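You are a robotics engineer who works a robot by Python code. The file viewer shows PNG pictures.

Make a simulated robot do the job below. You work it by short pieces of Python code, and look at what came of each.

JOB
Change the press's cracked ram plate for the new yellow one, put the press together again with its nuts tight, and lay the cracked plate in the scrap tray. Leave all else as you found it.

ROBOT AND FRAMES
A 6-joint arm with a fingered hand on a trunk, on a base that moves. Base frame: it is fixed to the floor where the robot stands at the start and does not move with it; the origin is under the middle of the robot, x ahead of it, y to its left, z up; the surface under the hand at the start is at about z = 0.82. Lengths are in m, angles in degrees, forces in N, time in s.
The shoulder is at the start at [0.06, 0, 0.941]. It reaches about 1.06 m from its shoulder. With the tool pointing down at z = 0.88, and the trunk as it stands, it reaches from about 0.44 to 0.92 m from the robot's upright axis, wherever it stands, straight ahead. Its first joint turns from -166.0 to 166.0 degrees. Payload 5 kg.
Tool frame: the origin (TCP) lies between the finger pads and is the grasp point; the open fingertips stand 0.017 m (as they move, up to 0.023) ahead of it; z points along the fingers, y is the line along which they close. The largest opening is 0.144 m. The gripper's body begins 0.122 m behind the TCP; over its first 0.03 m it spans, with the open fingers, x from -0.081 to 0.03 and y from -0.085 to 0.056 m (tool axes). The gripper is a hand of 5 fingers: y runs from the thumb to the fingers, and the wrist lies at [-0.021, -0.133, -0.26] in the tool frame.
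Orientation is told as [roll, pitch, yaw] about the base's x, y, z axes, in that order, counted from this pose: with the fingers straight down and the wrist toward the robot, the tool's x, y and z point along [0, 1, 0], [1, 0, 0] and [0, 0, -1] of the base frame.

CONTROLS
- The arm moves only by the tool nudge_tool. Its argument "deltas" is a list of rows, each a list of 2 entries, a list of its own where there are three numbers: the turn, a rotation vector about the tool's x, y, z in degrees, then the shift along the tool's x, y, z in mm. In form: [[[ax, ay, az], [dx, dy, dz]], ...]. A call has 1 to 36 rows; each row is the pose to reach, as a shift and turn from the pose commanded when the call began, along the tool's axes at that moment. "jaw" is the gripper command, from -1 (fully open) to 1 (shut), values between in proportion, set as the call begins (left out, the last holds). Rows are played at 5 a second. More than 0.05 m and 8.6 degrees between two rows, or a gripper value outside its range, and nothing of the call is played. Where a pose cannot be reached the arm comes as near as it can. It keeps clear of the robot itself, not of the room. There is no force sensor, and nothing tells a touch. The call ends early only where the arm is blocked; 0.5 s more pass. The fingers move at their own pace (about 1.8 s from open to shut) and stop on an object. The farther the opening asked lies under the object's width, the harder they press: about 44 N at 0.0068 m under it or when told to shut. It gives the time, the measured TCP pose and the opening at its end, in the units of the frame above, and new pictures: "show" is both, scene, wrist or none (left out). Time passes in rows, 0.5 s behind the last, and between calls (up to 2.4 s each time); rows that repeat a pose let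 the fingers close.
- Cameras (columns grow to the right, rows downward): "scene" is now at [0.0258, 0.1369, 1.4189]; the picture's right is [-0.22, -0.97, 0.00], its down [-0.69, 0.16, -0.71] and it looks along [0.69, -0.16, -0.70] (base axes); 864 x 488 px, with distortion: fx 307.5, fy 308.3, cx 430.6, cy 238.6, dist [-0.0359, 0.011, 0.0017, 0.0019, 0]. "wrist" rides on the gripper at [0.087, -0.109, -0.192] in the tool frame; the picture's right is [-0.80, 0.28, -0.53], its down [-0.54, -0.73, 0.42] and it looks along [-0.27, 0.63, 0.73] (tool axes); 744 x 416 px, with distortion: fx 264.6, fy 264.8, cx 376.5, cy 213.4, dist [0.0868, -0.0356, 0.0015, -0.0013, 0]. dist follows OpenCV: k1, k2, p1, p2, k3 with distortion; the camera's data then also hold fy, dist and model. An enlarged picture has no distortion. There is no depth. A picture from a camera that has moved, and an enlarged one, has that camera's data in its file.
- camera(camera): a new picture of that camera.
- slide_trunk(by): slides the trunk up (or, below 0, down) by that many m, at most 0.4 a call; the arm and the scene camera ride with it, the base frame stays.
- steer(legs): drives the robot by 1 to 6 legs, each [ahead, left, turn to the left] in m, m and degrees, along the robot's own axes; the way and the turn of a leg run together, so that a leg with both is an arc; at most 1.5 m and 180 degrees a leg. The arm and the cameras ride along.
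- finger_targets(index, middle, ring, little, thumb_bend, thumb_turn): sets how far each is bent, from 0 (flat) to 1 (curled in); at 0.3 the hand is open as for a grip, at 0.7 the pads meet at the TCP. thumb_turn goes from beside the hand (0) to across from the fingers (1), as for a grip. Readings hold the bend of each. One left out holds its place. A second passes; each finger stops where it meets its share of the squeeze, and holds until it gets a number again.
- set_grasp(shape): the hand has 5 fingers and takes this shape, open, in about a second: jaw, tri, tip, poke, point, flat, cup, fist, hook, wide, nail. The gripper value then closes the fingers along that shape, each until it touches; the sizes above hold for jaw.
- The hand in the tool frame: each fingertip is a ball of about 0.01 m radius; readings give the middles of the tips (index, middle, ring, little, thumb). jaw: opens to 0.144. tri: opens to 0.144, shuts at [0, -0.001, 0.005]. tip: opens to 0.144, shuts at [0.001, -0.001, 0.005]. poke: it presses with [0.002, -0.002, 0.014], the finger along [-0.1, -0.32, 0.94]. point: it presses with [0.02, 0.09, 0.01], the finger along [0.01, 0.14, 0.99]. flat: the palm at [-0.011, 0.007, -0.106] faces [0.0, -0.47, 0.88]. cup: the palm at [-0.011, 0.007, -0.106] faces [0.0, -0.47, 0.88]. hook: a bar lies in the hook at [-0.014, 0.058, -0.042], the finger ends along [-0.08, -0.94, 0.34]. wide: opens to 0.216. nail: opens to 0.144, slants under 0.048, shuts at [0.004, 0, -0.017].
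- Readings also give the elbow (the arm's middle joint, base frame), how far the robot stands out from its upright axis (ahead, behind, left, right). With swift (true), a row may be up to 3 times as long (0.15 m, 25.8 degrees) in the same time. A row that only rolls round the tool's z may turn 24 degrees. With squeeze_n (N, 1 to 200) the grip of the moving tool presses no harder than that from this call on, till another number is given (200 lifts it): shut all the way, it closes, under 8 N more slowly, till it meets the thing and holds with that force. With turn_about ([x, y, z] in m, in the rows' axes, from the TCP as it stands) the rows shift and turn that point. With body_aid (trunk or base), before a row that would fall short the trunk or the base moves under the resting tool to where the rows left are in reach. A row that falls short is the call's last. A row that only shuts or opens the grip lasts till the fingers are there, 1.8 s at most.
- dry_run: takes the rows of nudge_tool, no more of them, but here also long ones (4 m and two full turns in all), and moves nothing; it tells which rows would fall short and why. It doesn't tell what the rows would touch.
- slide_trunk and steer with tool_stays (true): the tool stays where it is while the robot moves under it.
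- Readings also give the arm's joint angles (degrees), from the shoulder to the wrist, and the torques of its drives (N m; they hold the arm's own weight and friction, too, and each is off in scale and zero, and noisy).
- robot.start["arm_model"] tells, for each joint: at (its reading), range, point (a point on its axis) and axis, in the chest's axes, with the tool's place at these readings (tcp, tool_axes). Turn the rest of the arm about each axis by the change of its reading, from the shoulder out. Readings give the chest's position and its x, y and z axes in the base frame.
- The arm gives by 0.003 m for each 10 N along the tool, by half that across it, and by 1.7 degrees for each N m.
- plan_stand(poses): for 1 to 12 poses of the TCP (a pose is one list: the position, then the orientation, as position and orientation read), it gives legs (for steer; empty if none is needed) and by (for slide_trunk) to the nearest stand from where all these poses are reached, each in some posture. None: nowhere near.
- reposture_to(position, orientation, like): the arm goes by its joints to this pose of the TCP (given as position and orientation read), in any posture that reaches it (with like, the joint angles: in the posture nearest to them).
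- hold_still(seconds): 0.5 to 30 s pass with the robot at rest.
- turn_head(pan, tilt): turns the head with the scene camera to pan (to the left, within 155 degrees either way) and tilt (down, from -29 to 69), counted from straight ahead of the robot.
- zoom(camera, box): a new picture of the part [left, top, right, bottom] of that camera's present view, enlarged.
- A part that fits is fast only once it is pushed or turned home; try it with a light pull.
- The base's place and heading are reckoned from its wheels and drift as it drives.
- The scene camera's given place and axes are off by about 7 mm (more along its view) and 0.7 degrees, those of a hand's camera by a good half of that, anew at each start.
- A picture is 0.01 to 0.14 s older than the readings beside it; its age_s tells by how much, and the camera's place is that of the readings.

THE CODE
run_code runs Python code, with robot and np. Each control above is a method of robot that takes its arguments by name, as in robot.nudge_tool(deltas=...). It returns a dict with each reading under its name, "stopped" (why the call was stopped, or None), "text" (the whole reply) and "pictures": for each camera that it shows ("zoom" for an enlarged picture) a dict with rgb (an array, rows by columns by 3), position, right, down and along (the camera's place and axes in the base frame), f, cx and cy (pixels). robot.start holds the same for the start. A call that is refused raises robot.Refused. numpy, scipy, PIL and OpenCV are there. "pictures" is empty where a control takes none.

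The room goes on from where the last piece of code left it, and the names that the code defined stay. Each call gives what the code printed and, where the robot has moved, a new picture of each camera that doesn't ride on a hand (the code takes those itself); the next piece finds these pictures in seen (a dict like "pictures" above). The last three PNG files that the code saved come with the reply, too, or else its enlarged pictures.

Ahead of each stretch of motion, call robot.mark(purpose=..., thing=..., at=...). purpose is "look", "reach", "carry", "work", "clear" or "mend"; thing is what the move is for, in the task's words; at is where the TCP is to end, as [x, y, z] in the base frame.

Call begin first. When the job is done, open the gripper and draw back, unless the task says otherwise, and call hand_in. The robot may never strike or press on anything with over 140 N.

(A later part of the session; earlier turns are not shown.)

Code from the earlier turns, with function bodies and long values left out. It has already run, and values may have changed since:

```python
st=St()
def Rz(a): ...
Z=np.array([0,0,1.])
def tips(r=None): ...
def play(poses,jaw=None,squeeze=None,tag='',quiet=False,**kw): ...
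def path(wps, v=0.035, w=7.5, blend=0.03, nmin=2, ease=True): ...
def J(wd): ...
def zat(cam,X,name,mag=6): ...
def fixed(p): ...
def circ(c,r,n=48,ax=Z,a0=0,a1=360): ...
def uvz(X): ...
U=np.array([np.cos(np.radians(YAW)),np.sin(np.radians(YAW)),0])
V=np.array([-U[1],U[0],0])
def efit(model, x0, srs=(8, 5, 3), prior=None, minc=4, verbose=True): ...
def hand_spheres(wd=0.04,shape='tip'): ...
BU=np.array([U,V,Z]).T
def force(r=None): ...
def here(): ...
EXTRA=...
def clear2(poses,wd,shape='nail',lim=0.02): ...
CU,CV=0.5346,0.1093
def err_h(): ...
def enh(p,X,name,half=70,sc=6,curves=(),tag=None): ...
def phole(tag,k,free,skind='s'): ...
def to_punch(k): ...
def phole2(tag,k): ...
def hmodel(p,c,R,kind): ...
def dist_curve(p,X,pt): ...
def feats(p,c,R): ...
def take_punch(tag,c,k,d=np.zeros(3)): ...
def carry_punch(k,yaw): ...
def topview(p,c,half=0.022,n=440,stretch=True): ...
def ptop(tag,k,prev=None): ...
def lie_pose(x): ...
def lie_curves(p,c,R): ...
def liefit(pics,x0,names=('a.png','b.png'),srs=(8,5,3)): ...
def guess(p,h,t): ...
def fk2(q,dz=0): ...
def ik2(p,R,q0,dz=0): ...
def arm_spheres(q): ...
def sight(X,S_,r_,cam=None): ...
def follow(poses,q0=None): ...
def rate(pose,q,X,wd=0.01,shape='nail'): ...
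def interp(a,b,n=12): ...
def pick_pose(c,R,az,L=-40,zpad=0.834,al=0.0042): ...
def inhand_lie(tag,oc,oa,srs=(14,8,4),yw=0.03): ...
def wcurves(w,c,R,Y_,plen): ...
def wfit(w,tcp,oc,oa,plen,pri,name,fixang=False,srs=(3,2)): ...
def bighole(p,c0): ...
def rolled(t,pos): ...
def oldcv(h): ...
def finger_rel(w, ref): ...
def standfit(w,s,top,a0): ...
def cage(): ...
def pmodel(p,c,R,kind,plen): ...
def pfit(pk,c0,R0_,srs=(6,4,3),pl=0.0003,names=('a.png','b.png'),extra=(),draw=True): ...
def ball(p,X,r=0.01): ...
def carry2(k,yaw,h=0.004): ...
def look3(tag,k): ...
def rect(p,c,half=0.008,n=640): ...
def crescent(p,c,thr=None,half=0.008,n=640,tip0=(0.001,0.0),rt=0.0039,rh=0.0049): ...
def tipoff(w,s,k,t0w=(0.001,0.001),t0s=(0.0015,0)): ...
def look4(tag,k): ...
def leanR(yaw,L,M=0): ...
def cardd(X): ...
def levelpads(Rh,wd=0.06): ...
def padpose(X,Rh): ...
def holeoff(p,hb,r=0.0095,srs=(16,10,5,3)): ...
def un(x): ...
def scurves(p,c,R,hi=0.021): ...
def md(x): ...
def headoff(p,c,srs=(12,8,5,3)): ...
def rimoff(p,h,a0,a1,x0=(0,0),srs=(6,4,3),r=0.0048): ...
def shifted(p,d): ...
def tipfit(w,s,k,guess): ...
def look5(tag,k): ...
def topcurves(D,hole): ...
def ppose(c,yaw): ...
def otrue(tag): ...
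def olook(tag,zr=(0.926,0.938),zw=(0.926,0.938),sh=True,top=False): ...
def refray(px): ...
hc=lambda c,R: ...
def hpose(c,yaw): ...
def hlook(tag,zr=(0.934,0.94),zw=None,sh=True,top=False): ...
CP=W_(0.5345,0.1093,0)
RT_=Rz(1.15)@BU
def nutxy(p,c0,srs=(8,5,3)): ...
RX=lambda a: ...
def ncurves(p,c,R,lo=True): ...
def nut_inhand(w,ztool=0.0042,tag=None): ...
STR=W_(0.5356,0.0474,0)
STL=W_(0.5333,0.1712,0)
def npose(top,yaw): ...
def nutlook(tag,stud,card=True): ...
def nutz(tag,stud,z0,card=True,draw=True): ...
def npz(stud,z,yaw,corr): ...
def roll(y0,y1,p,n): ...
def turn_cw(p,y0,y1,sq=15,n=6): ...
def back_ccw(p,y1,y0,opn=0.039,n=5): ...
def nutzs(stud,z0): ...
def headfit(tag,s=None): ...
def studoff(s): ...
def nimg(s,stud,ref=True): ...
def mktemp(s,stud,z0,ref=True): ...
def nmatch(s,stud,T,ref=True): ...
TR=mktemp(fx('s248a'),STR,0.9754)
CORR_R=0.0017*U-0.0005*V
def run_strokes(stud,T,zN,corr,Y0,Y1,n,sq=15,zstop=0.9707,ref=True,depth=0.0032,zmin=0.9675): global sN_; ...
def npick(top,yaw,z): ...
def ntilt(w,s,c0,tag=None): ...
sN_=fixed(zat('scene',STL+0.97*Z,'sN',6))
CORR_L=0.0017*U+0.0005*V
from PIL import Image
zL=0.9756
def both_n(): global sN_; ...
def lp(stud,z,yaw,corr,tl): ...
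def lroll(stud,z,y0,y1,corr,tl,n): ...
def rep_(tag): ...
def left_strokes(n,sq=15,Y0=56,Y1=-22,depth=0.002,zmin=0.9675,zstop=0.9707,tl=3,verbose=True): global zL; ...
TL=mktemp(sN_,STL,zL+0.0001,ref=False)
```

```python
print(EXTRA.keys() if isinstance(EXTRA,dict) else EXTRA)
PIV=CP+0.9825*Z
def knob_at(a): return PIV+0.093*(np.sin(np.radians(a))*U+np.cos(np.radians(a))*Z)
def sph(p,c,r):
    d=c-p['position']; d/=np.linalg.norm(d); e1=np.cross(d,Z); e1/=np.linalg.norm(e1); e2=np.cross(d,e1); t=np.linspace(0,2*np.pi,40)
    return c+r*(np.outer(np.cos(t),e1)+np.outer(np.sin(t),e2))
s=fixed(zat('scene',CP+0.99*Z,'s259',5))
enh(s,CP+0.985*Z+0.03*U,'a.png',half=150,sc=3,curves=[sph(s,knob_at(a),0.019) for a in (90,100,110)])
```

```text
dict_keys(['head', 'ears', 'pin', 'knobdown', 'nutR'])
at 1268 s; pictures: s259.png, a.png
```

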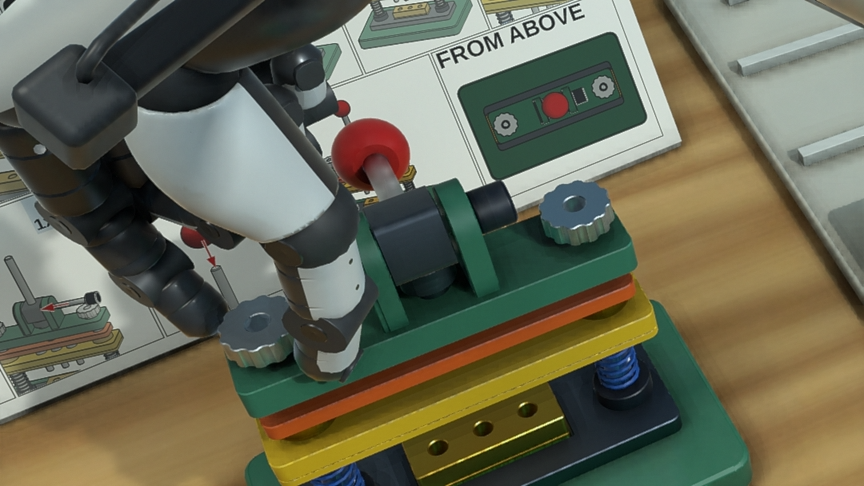

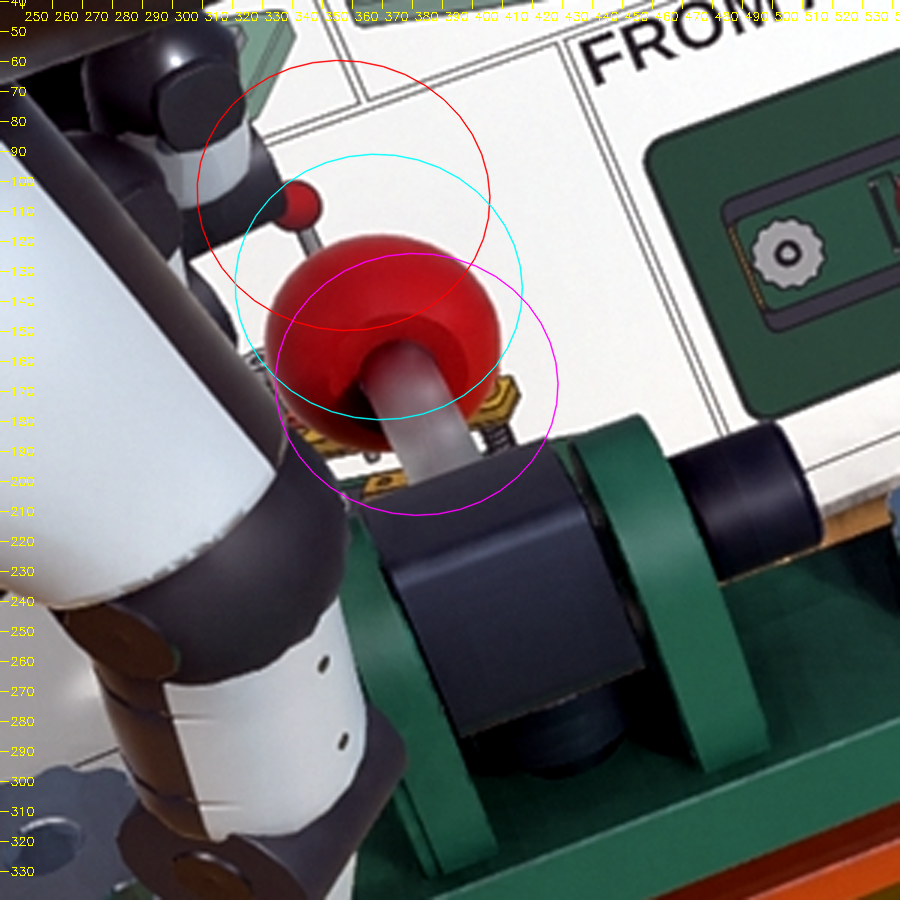

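```python
def knobclear(poses,wd,a,shape='tip'):
    S,r=hand_spheres(wd,shape); out=[]
    k=knob_at(a)
    for p,R in poses:
        X=p+S@R.T; d1=(np.linalg.norm(X-k,axis=1)-r-0.018).min()
        t=np.clip((X-PIV)@(k-PIV)/0.093**2,0,1); d2=(np.linalg.norm(X-PIV-t[:,None]*(k-PIV),axis=1)-r-0.005).min()
        out.append(round(min(d1,d2)*1000))
    return out
ys=(56,40,20,0,-10,-22)
for a in (110,100,90,80,60,30,0):
    print(a,'left',knobclear([lp(STL,0.968,y,0*U,1) for y in ys],0.040,a),'right',knobclear([lp(STR,0.968,y,0*U,0) for y in (57,40,20,0,-10,-29)],0.040,a))
```

```text
110 left [31, 32, 26, 25, 25, 22] right [22, 33, 45, 44, 38, 24]
100 left [31, 30, 26, 25, 25, 20] right [20, 30, 44, 44, 38, 24]
90 left [29, 26, 24, 24, 25, 18] right [18, 28, 43, 44, 38, 24]
80 left [22, 17, 16, 20, 22, 17] right [15, 26, 38, 44, 38, 24]
60 left [8, 2, -2, 8, 11, 13] right [8, 16, 29, 44, 38, 24]
30 left [-7, -7, -22, -12, -6, -1] right [-1, 7, 16, 29, 35, 24]
0 left [8, -1, -12, -16, -20, -24] right [0, 12, 19, 20, 11, -7]
at 1268 s; pictures: none, as the robot has not moved
```

```python
EXTRA['knobdown']=('cap',uvz(knob_at(90)),uvz(knob_at(106)),0.019)
left_strokes(3,depth=0.004,tl=1.5,sq=18,zmin=0.9668,zstop=0.9704)
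```

```text
turn: t 1270 err [-2.3 -1.8  1.2] w 0.0252 tips [[1.4, 18.9, 5.5], [-0.9, -20.7, 3.1]] F uvz [0.3 0.2 0.5] M [ 0.06 -0.05  0.09]
  back: t 1273 err [-2.3 -0.6 -0.8] w 0.036 tips [[0.1, 29.2, 6.7], [-0.2, -29.5, 4.2]] F uvz [ 0.2  0.5 -2. ] M [-0.14 -0.14 -0.14]
  left 0.9719 lat [-0.   0.1] q 0.97 | right 0.9720 lat [0.  0.2] q 1.00 => 0.9718
stroke 0 dz -0.06
  turn: t 1276 err [-1.9 -1.3  0.9] w 0.0235 tips [[0.6, 15.9, 5.0], [0.1, -20.4, 3.2]] F uvz [ 1.2 -2.2 -1.4] M [-0.19 -0.14  0.05]
  back: t 1279 err [-1.2 -0.2 -0.3] w 0.0397 tips [[0.0, 29.1, 5.3], [-0.9, -29.5, 3.8]] F uvz [-0.4  0.  -0.8] M [-0.19 -0.16 -0.16]
  left 0.9716 lat [-0.  0.] q 0.96 | right 0.9719 lat [0.  0.1] q 0.99 => 0.9716
stroke 1 dz -0.21
  turn: t 1282 err [-0.6 -0.6  0.4] w 0.0249 tips [[1.0, 18.0, 5.2], [0.6, -18.9, 2.9]] F uvz [ 1.6 -0.7  1. ] M [-0.08 -0.12  0.17]
  back: t 1285 err [-1.9  0.4  1.2] w 0.0385 tips [[-0.1, 30.3, 6.6], [-0.4, -29.3, 4.1]] F uvz [-0.2  0.1 -0.3] M [-0.2   0.13 -0.05]
  left 0.9714 lat [-0.  0.] q 0.95 | right 0.9720 lat [0. 0.] q 0.99 => 0.9713
stroke 2 dz -0.29
at 1285 s; pictures: scene, sN.png
```

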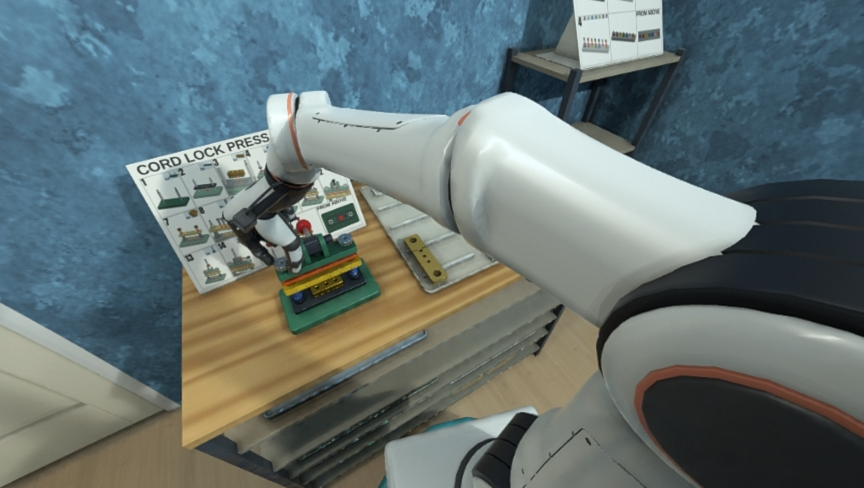

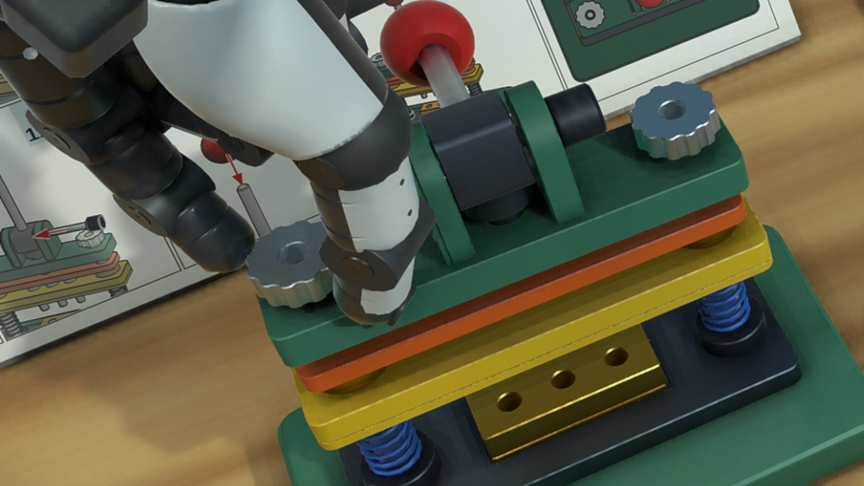

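```python
left_strokes(4,depth=0.004,tl=1.0,sq=20,zmin=0.9668,zstop=0.9700)
```

```text
turn: t 1287 err [-1.7 -0.5  1.7] w 0.0188 tips [[2.3, 18.5, 5.3], [-1.2, -21.1, 4.1]] F uvz [ 3.4 -1.1  2.6] M [ 0.14 -0.08  0.16]
  back: t 1291 err [-2.5 -0.4  0.8] w 0.0418 tips [[-0.1, 30.0, 6.1], [0.2, -30.6, 4.7]] F uvz [-0.7 -0.3 -0. ] M [-0.15 -0.03 -0.1 ]
  left 0.9711 lat [ 0.  -0.2] q 0.90 | right 0.9719 lat [-0.  -0.1] q 0.99 => 0.9711
stroke 0 dz -0.23
  turn: t 1294 err [-0.8  0.1  0.6] w 0.0225 tips [[1.1, 18.7, 5.7], [0.4, -21.6, 2.6]] F uvz [ 6.3 -0.9 -0.1] M [-0.03 -0.13  0.16]
  back: t 1297 err [-0.5 -0.4 -0.8] w 0.0416 tips [[-0.7, 30.3, 5.4], [-0.3, -31.5, 4.4]] F uvz [ 0.8  0.7 -0.5] M [-0.29  0.05 -0.08]
  left 0.9709 lat [ 0.  -0.1] q 0.89 | right 0.9719 lat [0.  0.1] q 1.00 => 0.9709
stroke 1 dz -0.24
  turn: t 1300 err [ 0.2  1.1 -0.4] w 0.0224 tips [[2.5, 16.6, 5.4], [1.8, -18.8, 2.5]] F uvz [10.3  3.3 -2. ] M [0.03 0.07 0.18]
  back: t 1303 err [-2.3  0.3  0. ] w 0.0393 tips [[0.4, 28.7, 5.6], [0.0, -31.0, 4.2]] F uvz [-1.1 -0.3  0.5] M [-0.2  -0.   -0.07]
  left 0.9709 lat [ 0.  -0.1] q 0.90 | right 0.9720 lat [0. 0.] q 0.99 => 0.9708
stroke 2 dz -0.10
  turn: t 1306 err [-4.3 -4.5  1.9] w 0.0205 tips [[0.7, 18.8, 4.4], [-7.1, -15.1, 1.5]] F uvz [-14.5 -16.3   6.3] M [-0.47 -0.14 -0.46]
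  back: t 1309 err [-1.9  0.3  0.6] w 0.0369 tips [[0.7, 29.9, 5.2], [-0.8, -31.2, 5.5]] F uvz [-0.8  0.1 -1.5] M [-0.12 -0.17 -0.14]
  left 0.9709 lat [ 0.  -0.1] q 0.90 | right 0.9719 lat [0. 0.] q 0.99 => 0.9709
stroke 3 dz 0.09
at 1309 s; pictures: scene, sN.png
```

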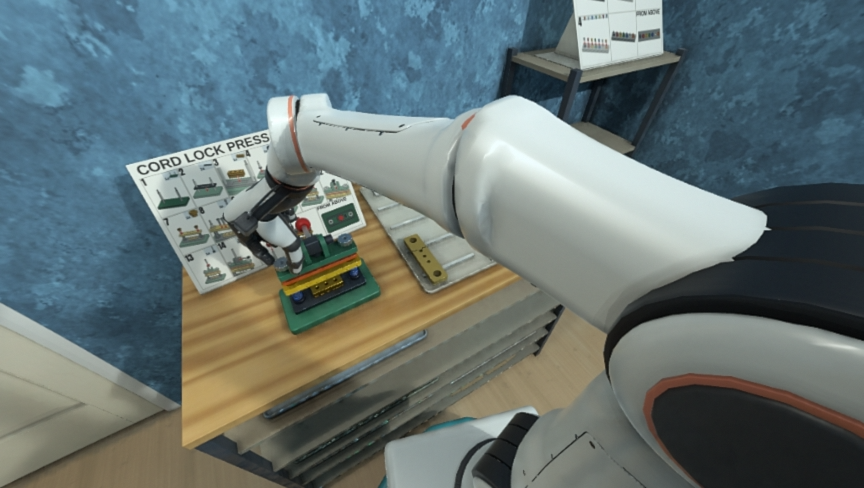

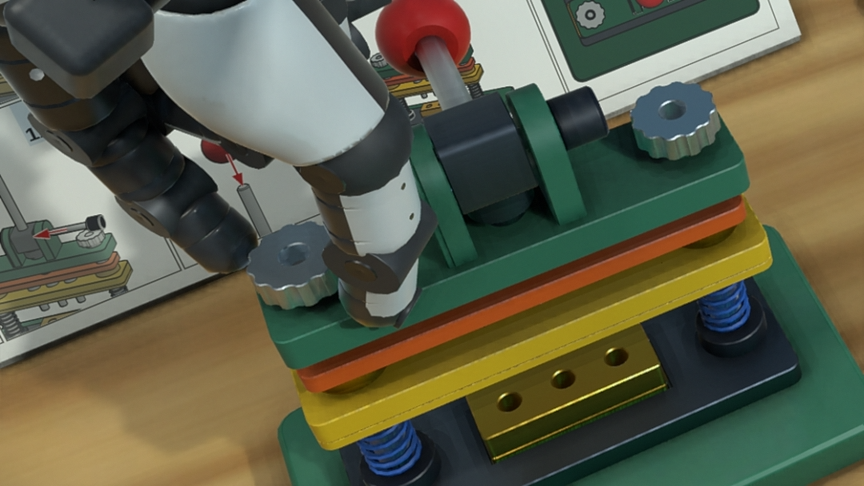

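```python
print(nutz('260',STL,0.9708,draw=False))
s=fixed(zat('scene',CP+0.96*Z,'s260',6)); w=fixed(zat('wrist',STL+0.96*Z,'w260',2.5))
crv=lambda z,stud:[circ(stud+z*Z,0.00475),circ(stud+z*Z,0.0143),circ(stud+(z-0.0095)*Z,0.0143)]
enh(s,CP+0.96*Z,'a.png',half=290,sc=2.2,curves=hc(CP+0.9561*Z,RT_)+crv(0.9703,STL)+crv(0.9703,STR))
enh(w,STL+0.96*Z,'b.png',half=200,sc=2.5,curves=hc(CP+0.9561*Z,RT_)+crv(0.9703,STL))
```

```text
true-cmd uvz mm [-2.3 -0.3 -0.1] z 0.9717
 nut top z: wrist 0.9712 scene 0.9707
[np.float64(0.9711949509771467), np.float64(0.9707215510035199)]
at 1309 s; pictures: w260.png, a.png, b.png
```

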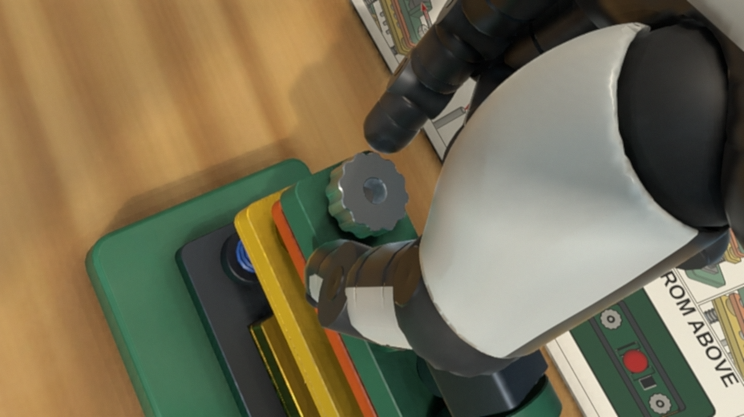

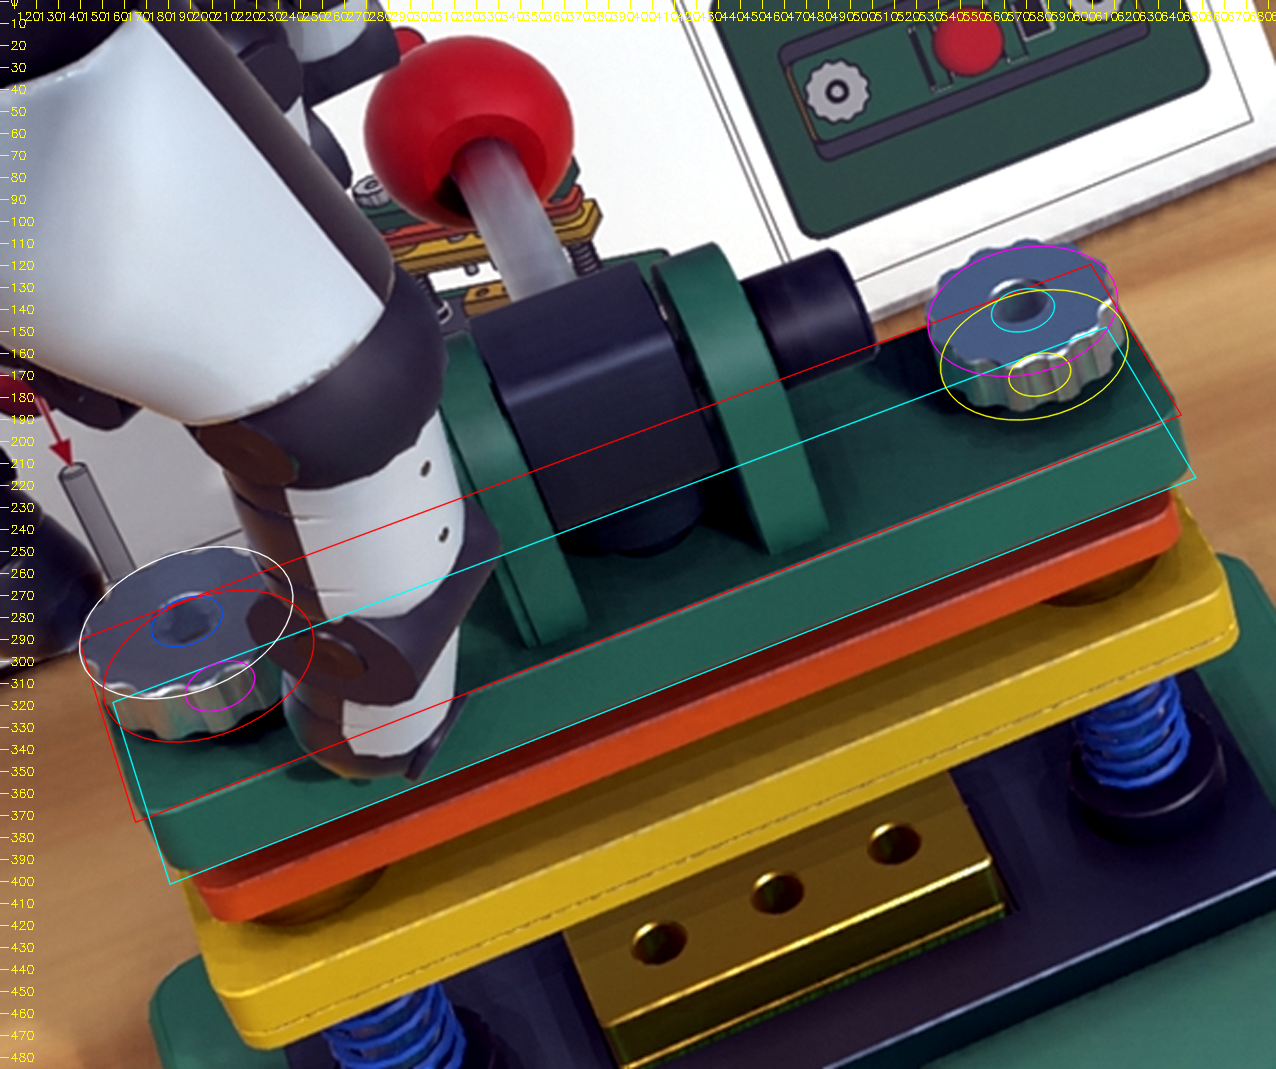

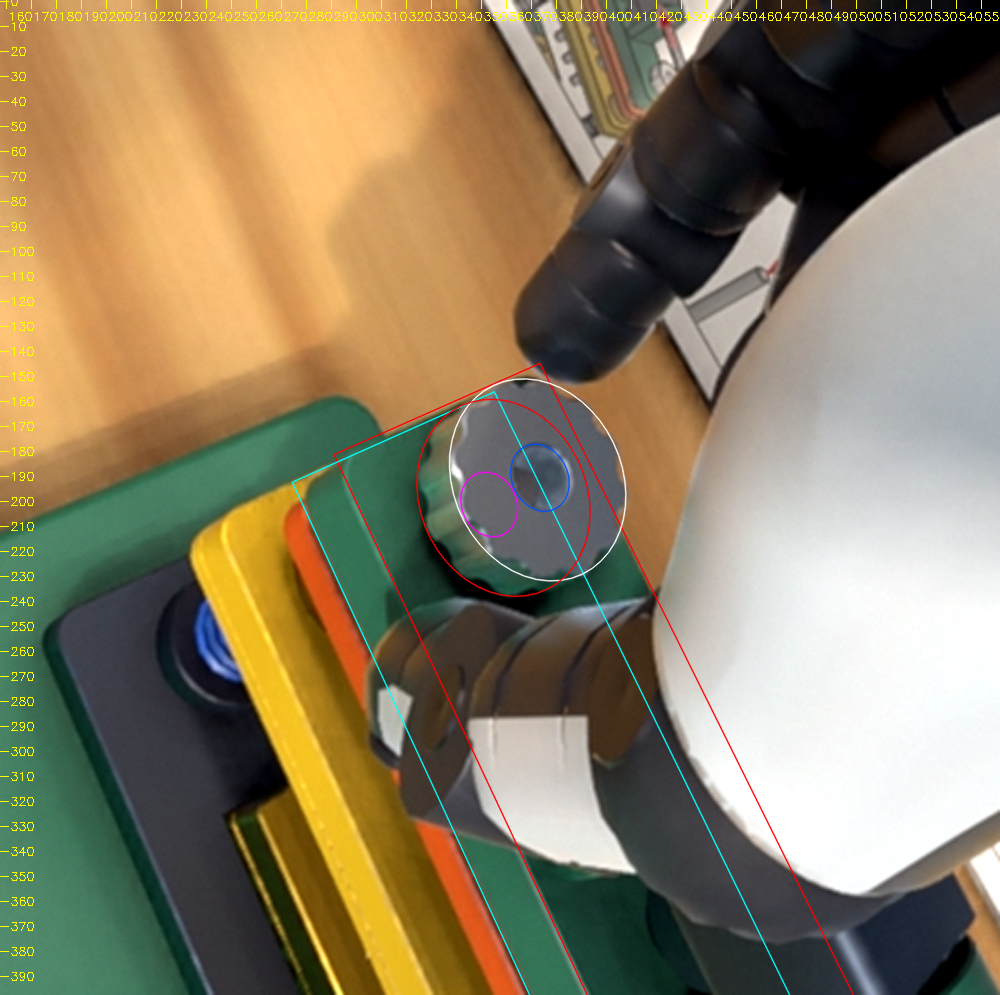

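```python
from scipy.ndimage import map_coordinates
def nphase(s,stud,z,a0,a1,save=None):
    im=rect(s,stud+z*Z,0.02,400)
    g=im.astype(float); g=g[...,2]-g[...,1]*0+0.0
    if save: Image.fromarray(im).resize((800,800),Image.LANCZOS).save(save)
    return im
s0=fixed(zat('scene',(STL+CP)/2+0.965*Z,'sN',6)); imL0=nphase(s0,STL,0.9707,0,0)
def short_turn(stud,z,corr,y0,y1,sq,n=5,tl=0):
    play([lp(stud,z,y0,corr,tl)]*2+[lp(stud,z,y0+(y1-y0)*(i+1)/n,corr,tl) for i in range(n)],jaw=1,squeeze=sq,quiet=True); rep_('turn')
short_turn(STL,0.9668,CORR_L,56,26,35,tl=1.0)
s1=fixed(zat('scene',(STL+CP)/2+0.965*Z,'sN',6)); w1=fixed(zat('wrist',STL+0.965*Z,'wN',4))
```

```text
  turn: t 1311 err [-1.9  4.9  3. ] w 0.012 tips [[1.8, 16.9, 7.7], [3.9, -15.8, 3.7]] F uvz [ 0.9 15.9  9. ] M [0.25 0.26 0.19]
at 1312 s; pictures: scene, sN.png, wN.png
```

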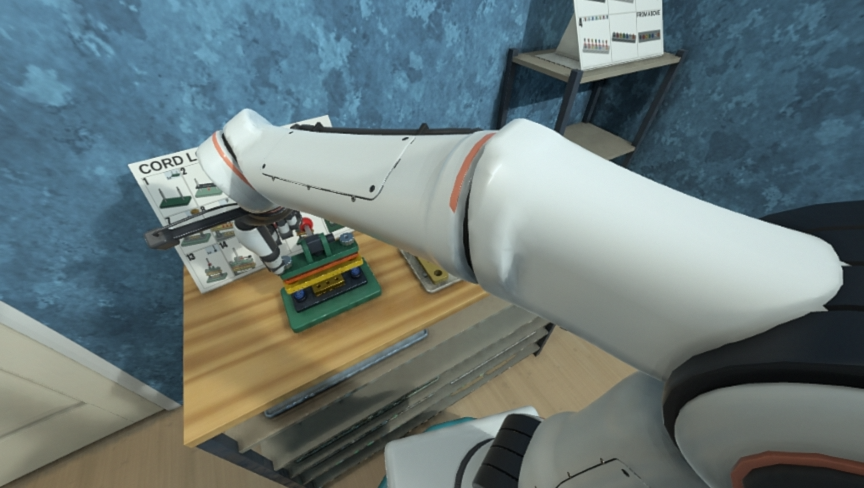

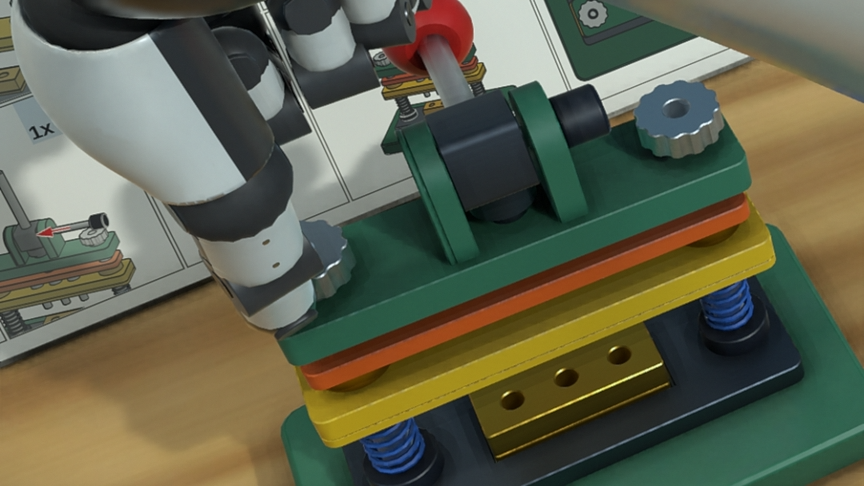

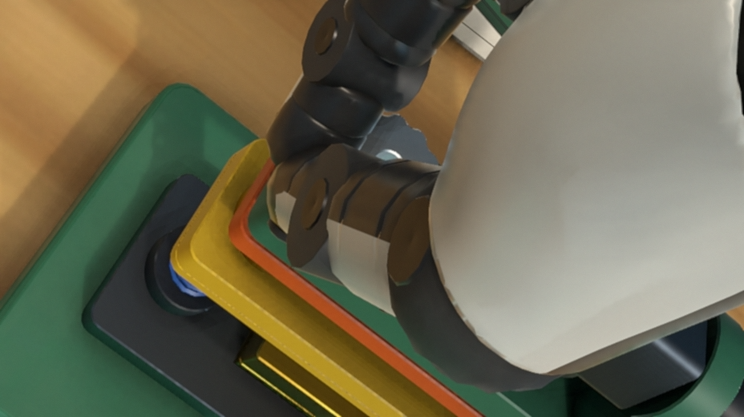

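```python
pR=lp(STR,0.9719-0.0038,57,CORR_R,0)
a=lp(STL,1.022,32,CORR_L,0.5); b=lp(STR,1.022,50,CORR_R,0)
ps=path([(st.p+0.045*Z,st.R),(a[0]-0.02*V+0.004*Z,a[1]),(b[0]+0.02*V+0.004*Z,b[1]),(pR[0]+0.04*Z,pR[1]),pR],v=0.028,blend=0.018)
EXTRA['nutL']=('cap',uvz(STL+0.957*Z),uvz(STL+0.957*Z+1e-4*Z),0.0143)
print(len(ps),clear2(ps,0.042,'tip',0.02))
for p,R in ps: print(uvz(p).round(4), clear2([(p,R)],0.042,'tip',0.012))
```

```text
10 {'studL': (18, 0), 'studR': (14, 9), 'head': (-1, 9), 'ears': (8, 8), 'pin': (5, 8), 'nutR': (3, 9), 'nutL': (9, 0)}
[0.5351 0.1717 0.981 ] {'head': (9, 0), 'nutL': (9, 0)}
[0.5351 0.1716 0.9994] {}
[0.5351 0.1622 1.022 ] {}
[0.5354 0.1382 1.0307] {}
[0.5361 0.1106 1.031 ] {}
[0.5369 0.0831 1.0309] {}
[0.5373 0.0588 1.0226] {'ears': (10, 0)}
[0.5373 0.0475 1.0005] {'ears': (9, 0), 'pin': (5, 0)}
[0.5373 0.0469 0.9823] {'head': (8, 0), 'ears': (8, 0), 'pin': (5, 0), 'nutR': (5, 0)}
[0.5373 0.0469 0.9731] {'head': (-1, 0), 'ears': (8, 0), 'pin': (7, 0), 'nutR': (3, 0)}
at 1312 s; pictures: none, as the robot has not moved
```

```python
print(EXTRA['head'])
robot.mark(purpose="reach",thing="right nut",at=[float(x) for x in pR[0]])
play([here(),here()]+ps,jaw=J(0.042),quiet=True); rep_('at right')
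sN_=fixed(zat('scene',(STL+CP)/2+0.965*Z,'sN',6)); print(nmatch(sN_,STL,TL,False)); imL1=rect(sN_,STL+0.9707*Z,0.02,400)
sR_=fixed(zat('scene',(STR+CP)/2+0.965*Z,'sR',6)); print(nmatch(sR_,STR,TR,False))
Image.fromarray(np.hstack([imL0,imL1])).resize((1400,700),Image.LANCZOS).save('a.png')
```

```text
('box', [0.5346, 0.1093, 0.95], [0.021, 0.078, 0.009])
  at right: t 1316 err [-1.4  0.7 -0.5] w 0.0438 tips [[0.9, 31.9, 5.8], [-0.3, -31.8, 3.7]] F uvz [ 0.2 -0.3 -1.8] M [0.19 0.05 0.1 ]
(np.float64(0.9741580896534664), array([ 0.0004, -0.0033]), 0.8319470882415771)
(np.float64(0.9731208922746504), array([-0.0004, -0.0028]), 0.9360934495925903)
at 1316 s; pictures: scene, sN.png, sR.png, a.png
```

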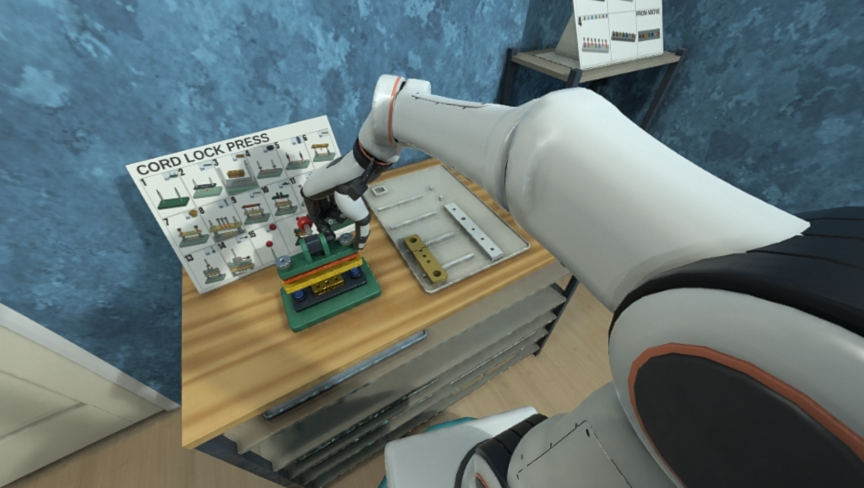

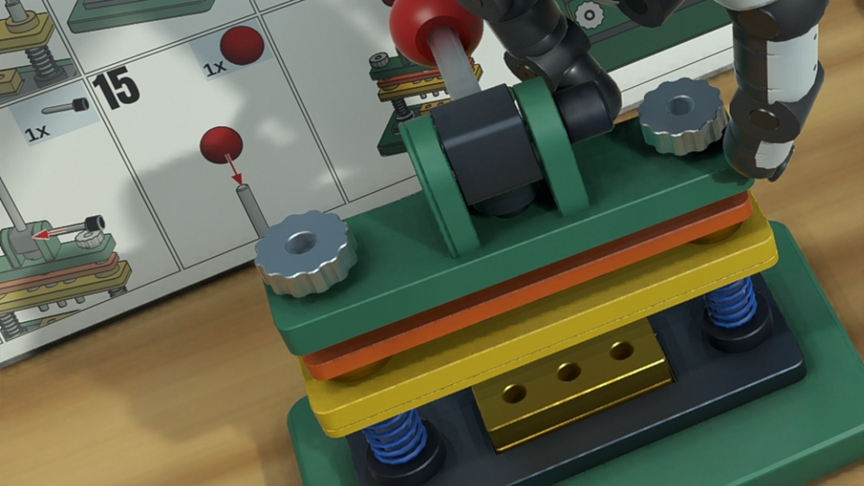

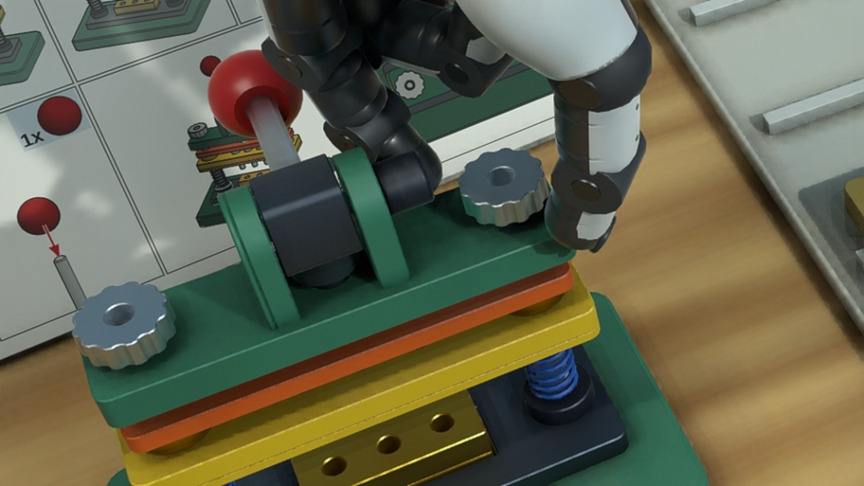

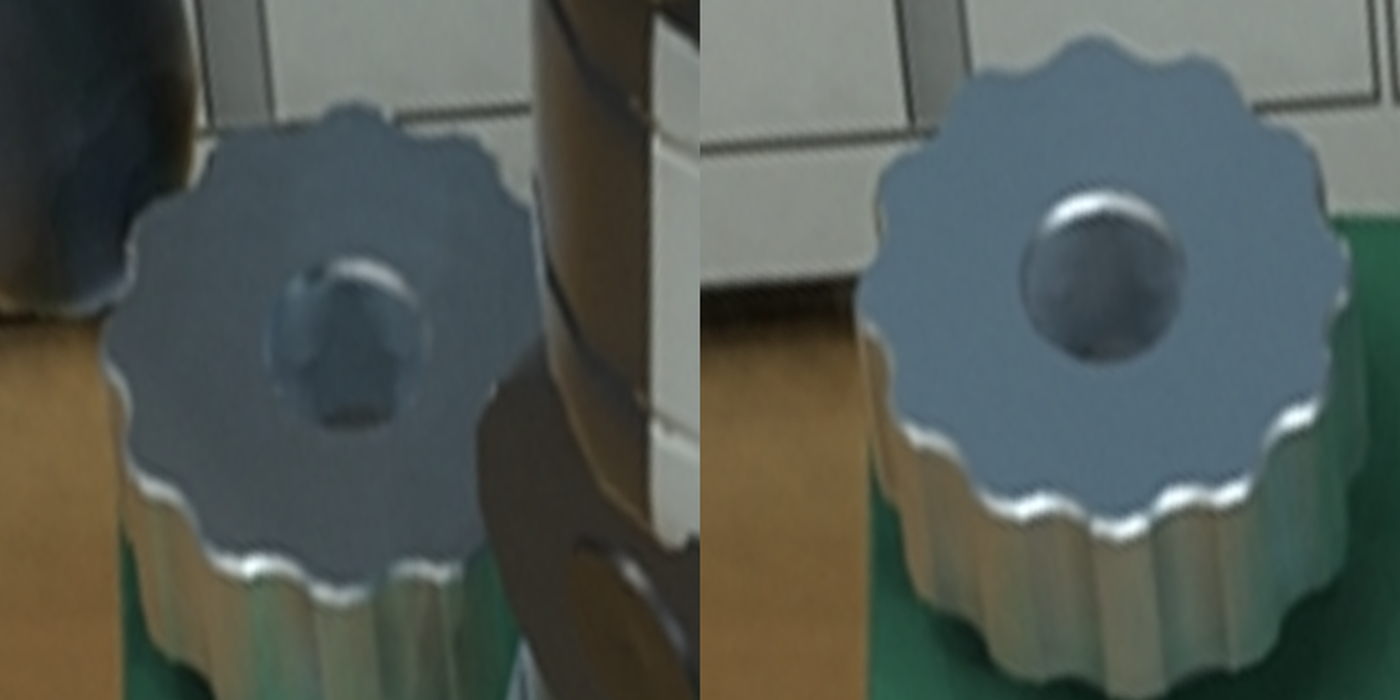

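```python
def nut_xy(s,stud,z):
    x=efit(lambda x:[(s,circ(stud+z*Z+x[0]*U+x[1]*V,0.00475,40))],np.zeros(2),srs=(12,8,5,3),verbose=False); return stud+x[0]*U+x[1]*V
def tshift(s,stud,T,z):
    zz,lat,q=nmatch(s,stud,T,False); d=lat+(zz-z)*T['ray']; return d,q
dL,q=tshift(sN_,STL,TL,0.9709); dR,q2=tshift(sR_,STR,TR,0.9719); print(dL*1000,q,dR*1000,q2)
STL_n=STL+dL[0]*U+dL[1]*V; STR_n=STR+dR[0]*U+dR[1]*V
print(uvz(nut_xy(sN_,STL_n,0.9707)-STL)*1000, uvz(nut_xy(sR_,STR_n,0.9718)-STR)*1000, np.linalg.norm(STL_n-STR_n), np.linalg.norm(STL-STR))
otrue('261'); w=fixed(zat('wrist',STR_n+0.965*Z,'w261a',4)); print(uvz(nut_xy(w,STR_n,0.9718)-STR)*1000)
enh(w,STR_n+0.965*Z,'a.png',half=140,sc=3,curves=crv(0.9718,STR_n))
```

```text
[ 3.8737 -2.8874] 0.8319470882415771 [ 0.8877 -2.9898] 0.9360934495925903
[ 3.857  -2.8889  0.    ] [ 0.8634 -3.6894  0.    ] 0.12390433508463806 0.12382136326175705
true-cmd uvz mm [-2.   1.1 -0.2] z 0.9729
[ 1.6187 -3.3207  0.    ]
at 1316 s; pictures: w261a.png, a.png
```

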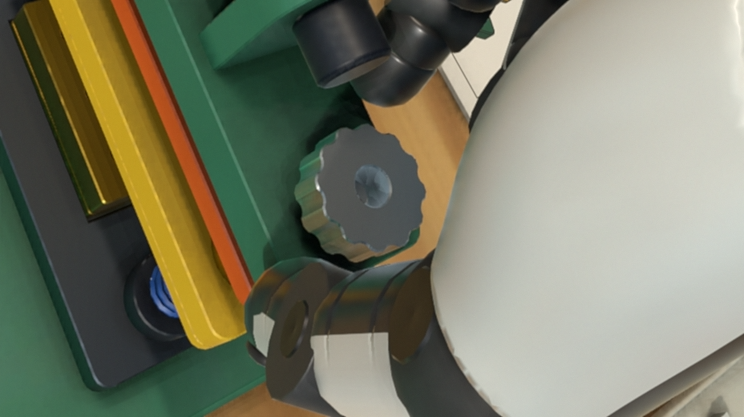

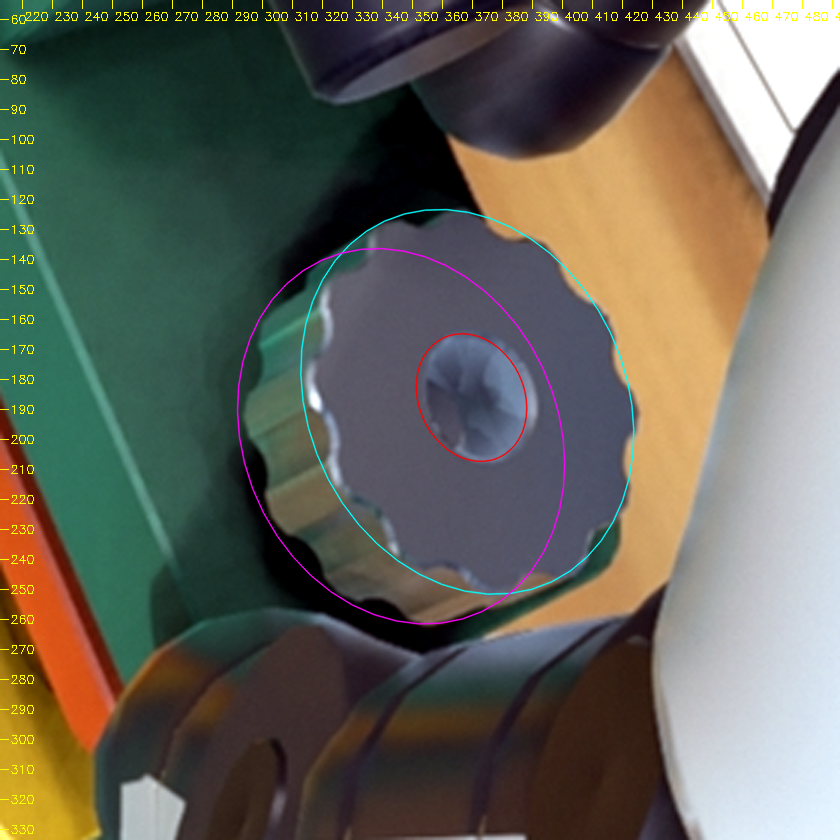

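```python
def set_press(L,R_):
    global STL,STR,CP,CU,CV,RT_,PIV
    STL,STR=L.copy(),R_.copy(); CP=(STL+STR)/2; CU,CV=uvz(CP)[:2]; d=uvz(STL-STR); yaw=np.degrees(np.arctan2(-d[0],d[1])); RT_=Rz(yaw)@BU; PIV=CP+0.9825*Z
    print('press',uvz(CP).round(4),'yaw %.2f'%yaw)
print({k:v for k,v in EXTRA.items()})
oldc=uvz(CP).copy()
set_press(STL+0.00387*U-0.0029*V,STR+0.0011*U-0.0031*V)
dd=uvz(CP)-oldc
for k,e in list(EXTRA.items()):
    EXTRA[k]=(e[0],np.array(e[1])+dd,np.array(e[2])+dd,e[3]) if e[0]=='cap' else (e[0],np.array(e[1])+dd,e[2])
EXTRA['head']=('box',np.array([CU,CV,0.949]),[0.02,0.078,0.0072])
def snap(): return fixed(zat('scene',CP+0.965*Z,'sN',6))
sN_=snap(); TL=mktemp(sN_,STL,0.9707,False); TR=mktemp(sN_,STR,0.9719,False); zR=0.9719
def meas():
    global sN_
    sN_=snap(); a=nmatch(sN_,STL,TL,False); b=nmatch(sN_,STR,TR,False)
    print('  left %.4f lat %s q %.2f | right %.4f lat %s q %.2f'%(a[0],(a[1]*1000).round(1),a[2],b[0],(b[1]*1000).round(1),b[2])); return a,b
def right_strokes(n,sq=15,Y0=57,Y1=-27,depth=0.0036,zmin=0.9670,zstop=0.9700):
    global zR
    for i in range(n):
        z=max(zR-depth,zmin)
        play([lp(STR,z,Y0,CORR_R,0)]+lroll(STR,z,Y0,Y1,CORR_R,0,6),jaw=1,squeeze=sq,quiet=True); rep_('turn')
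        if st.bad: break
        z=max(zR-0.00027-depth,zmin)
        play([here(),lp(STR,z,Y1+4,CORR_R,0)]+lroll(STR,z,Y1+4,Y0,CORR_R,0,5),jaw=J(0.039),quiet=True); rep_('back')
        if st.bad: break
        a,b=meas(); z1=b[0]-(a[0]-0.9707); print('stroke',i,'z %.4f dz %.2f'%(z1,(z1-zR)*1000))
        stop=z1>zR-0.00013 or z1<zstop or b[2]<0.7 or abs(b[1][1])>0.0005; zR=z1
        if stop: break
robot.mark(purpose="work",thing="right nut",at=[float(x) for x in lp(STR,0.967,57,CORR_R,0)[0]])
play([lp(STR,zR-0.0036,57,CORR_R,0)],jaw=J(0.039),quiet=True); rep_('centre')
right_strokes(4)
```

```text
{'head': ('box', [0.5346, 0.1093, 0.95], [0.021, 0.078, 0.009]), 'ears': ('box', [0.5366, 0.1093, 0.979], [0.018, 0.0225, 0.022]), 'pin': ('box', [0.5376, 0.0793, 0.9845], [0.0085, 0.0085, 0.0085]), 'knobdown': ('cap', array([0.6275, 0.1093, 0.9825]), array([0.6239, 0.1093, 0.9569]), 0.019), 'nutR': ('cap', [0.5356, 0.0474, 0.966], [0.5356, 0.0474, 0.9661], 0.0155), 'nutL': ('cap', array([0.5333, 0.1712, 0.957 ]), array([0.5333, 0.1712, 0.9571]), 0.0143)}
press [0.5369 0.1063 0.    ] yaw -0.22
  centre: t 1316 err [-0.9  0.4  0.7] w 0.0389 tips [[1.0, 23.9, 3.4], [-0.2, -26.0, 3.1]] F uvz [-0.  -0.3 -1.4] M [ 0.2  -0.13  0.06]
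  turn: t 1319 err [-1.2  0.2  1.2] w 0.019 tips [[2.6, 18.8, 5.8], [-0.5, -18.7, 3.2]] F uvz [ 3.8  0.2 -1.8] M [ 0.09 -0.03  0.15]
  back: t 1323 err [-1.   0.1  0.7] w 0.0371 tips [[0.2, 29.2, 5.1], [0.3, -31.3, 5.0]] F uvz [ 0.2  0.3 -0.7] M [-0.2  -0.04 -0.12]
  left 0.9707 lat [0. 0.] q 1.00 | right 0.9717 lat [-0. -0.] q 0.98
stroke 0 z 0.9717 dz -0.18
  turn: t 1325 err [-1.   0.4  1.2] w 0.0169 tips [[1.2, 17.8, 6.0], [-2.1, -18.7, 4.2]] F uvz [-1.1 -2.4  4.4] M [-0.11  0.03 -0.13]
  back: t 1329 err [-1.1  0.3  0.8] w 0.0375 tips [[0.1, 29.9, 6.3], [0.1, -29.7, 4.8]] F uvz [ 0.9  0.  -0.8] M [-0.1   0.09 -0.05]
  left 0.9707 lat [0. 0.] q 1.00 | right 0.9717 lat [-0. -0.] q 0.98
stroke 1 z 0.9717 dz 0.00
at 1329 s; pictures: scene, sN.png
```

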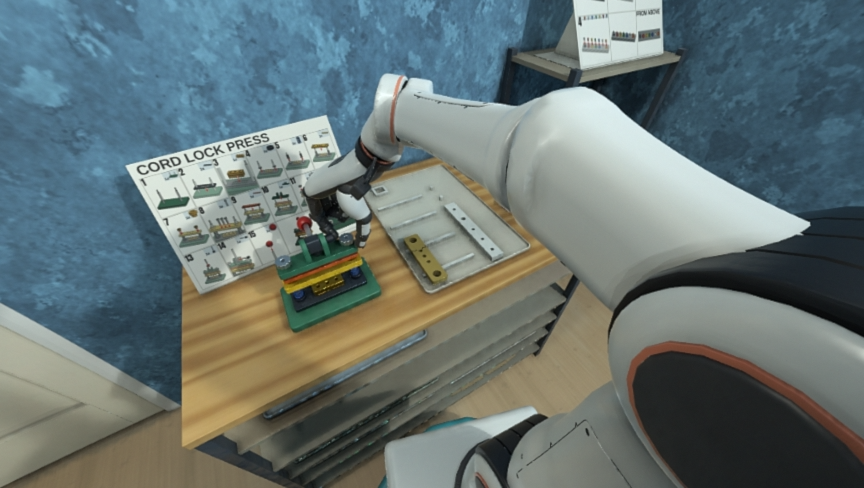

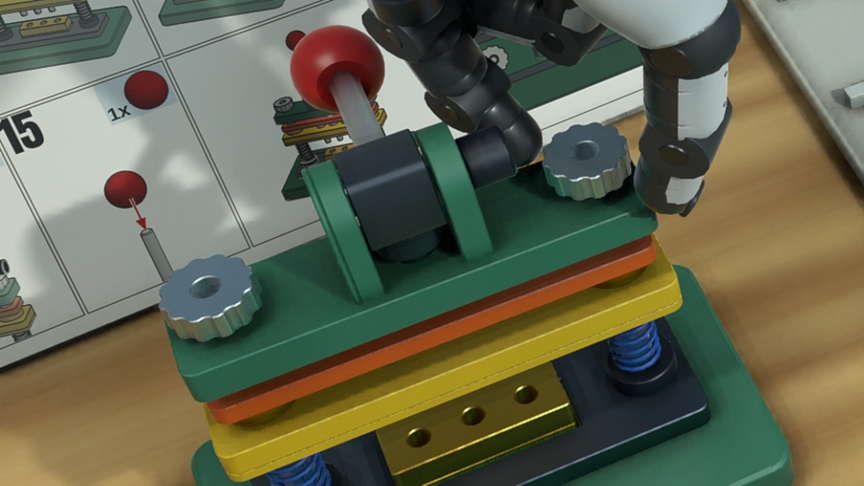

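```python
sa=fixed(zat('scene',STL+0.965*Z,'sa',6)); sb=fixed(zat('scene',STR+0.965*Z,'sb',6))
def stackz(cam,X,tag,mag,n=6):
    ps=[fixed(zat(cam,X,tag,mag)) for _ in range(n)]; p=dict(ps[0]); p['rgb']=np.mean([q['rgb'].astype(np.float32) for q in ps],axis=0).round().astype(np.uint8); return p
sa=stackz('scene',STL+0.965*Z,'sa',6); sb=stackz('scene',STR+0.965*Z,'sb',6)
def gam(im,g=0.6): return (255*(im/255.)**g).astype(np.uint8)
A=rect(sa,STL+0.9707*Z,0.02,500); B=rect(sb,STR+0.9717*Z,0.02,500); B0=rect(sR_,STR+0.9717*Z,0.02,500)
Image.fromarray(gam(np.hstack([A,B0,B]),0.8)).save('a.png')
otrue('262'); w=stackz('wrist',STR+0.962*Z,'w262',5)
enh(w,STR+0.962*Z,'b.png',half=170,sc=3,curves=crv(0.9717,STR)+hc(CP+0.9561*Z,RT_))
enh(sb,STR+0.962*Z,'c.png',half=110,sc=4.5,curves=crv(0.9717,STR)+hc(CP+0.9561*Z,RT_))
```

```text
true-cmd uvz mm [-2.   0.1  0.3] z 0.9732
at 1329 s; pictures: w262.png, b.png, c.png
```

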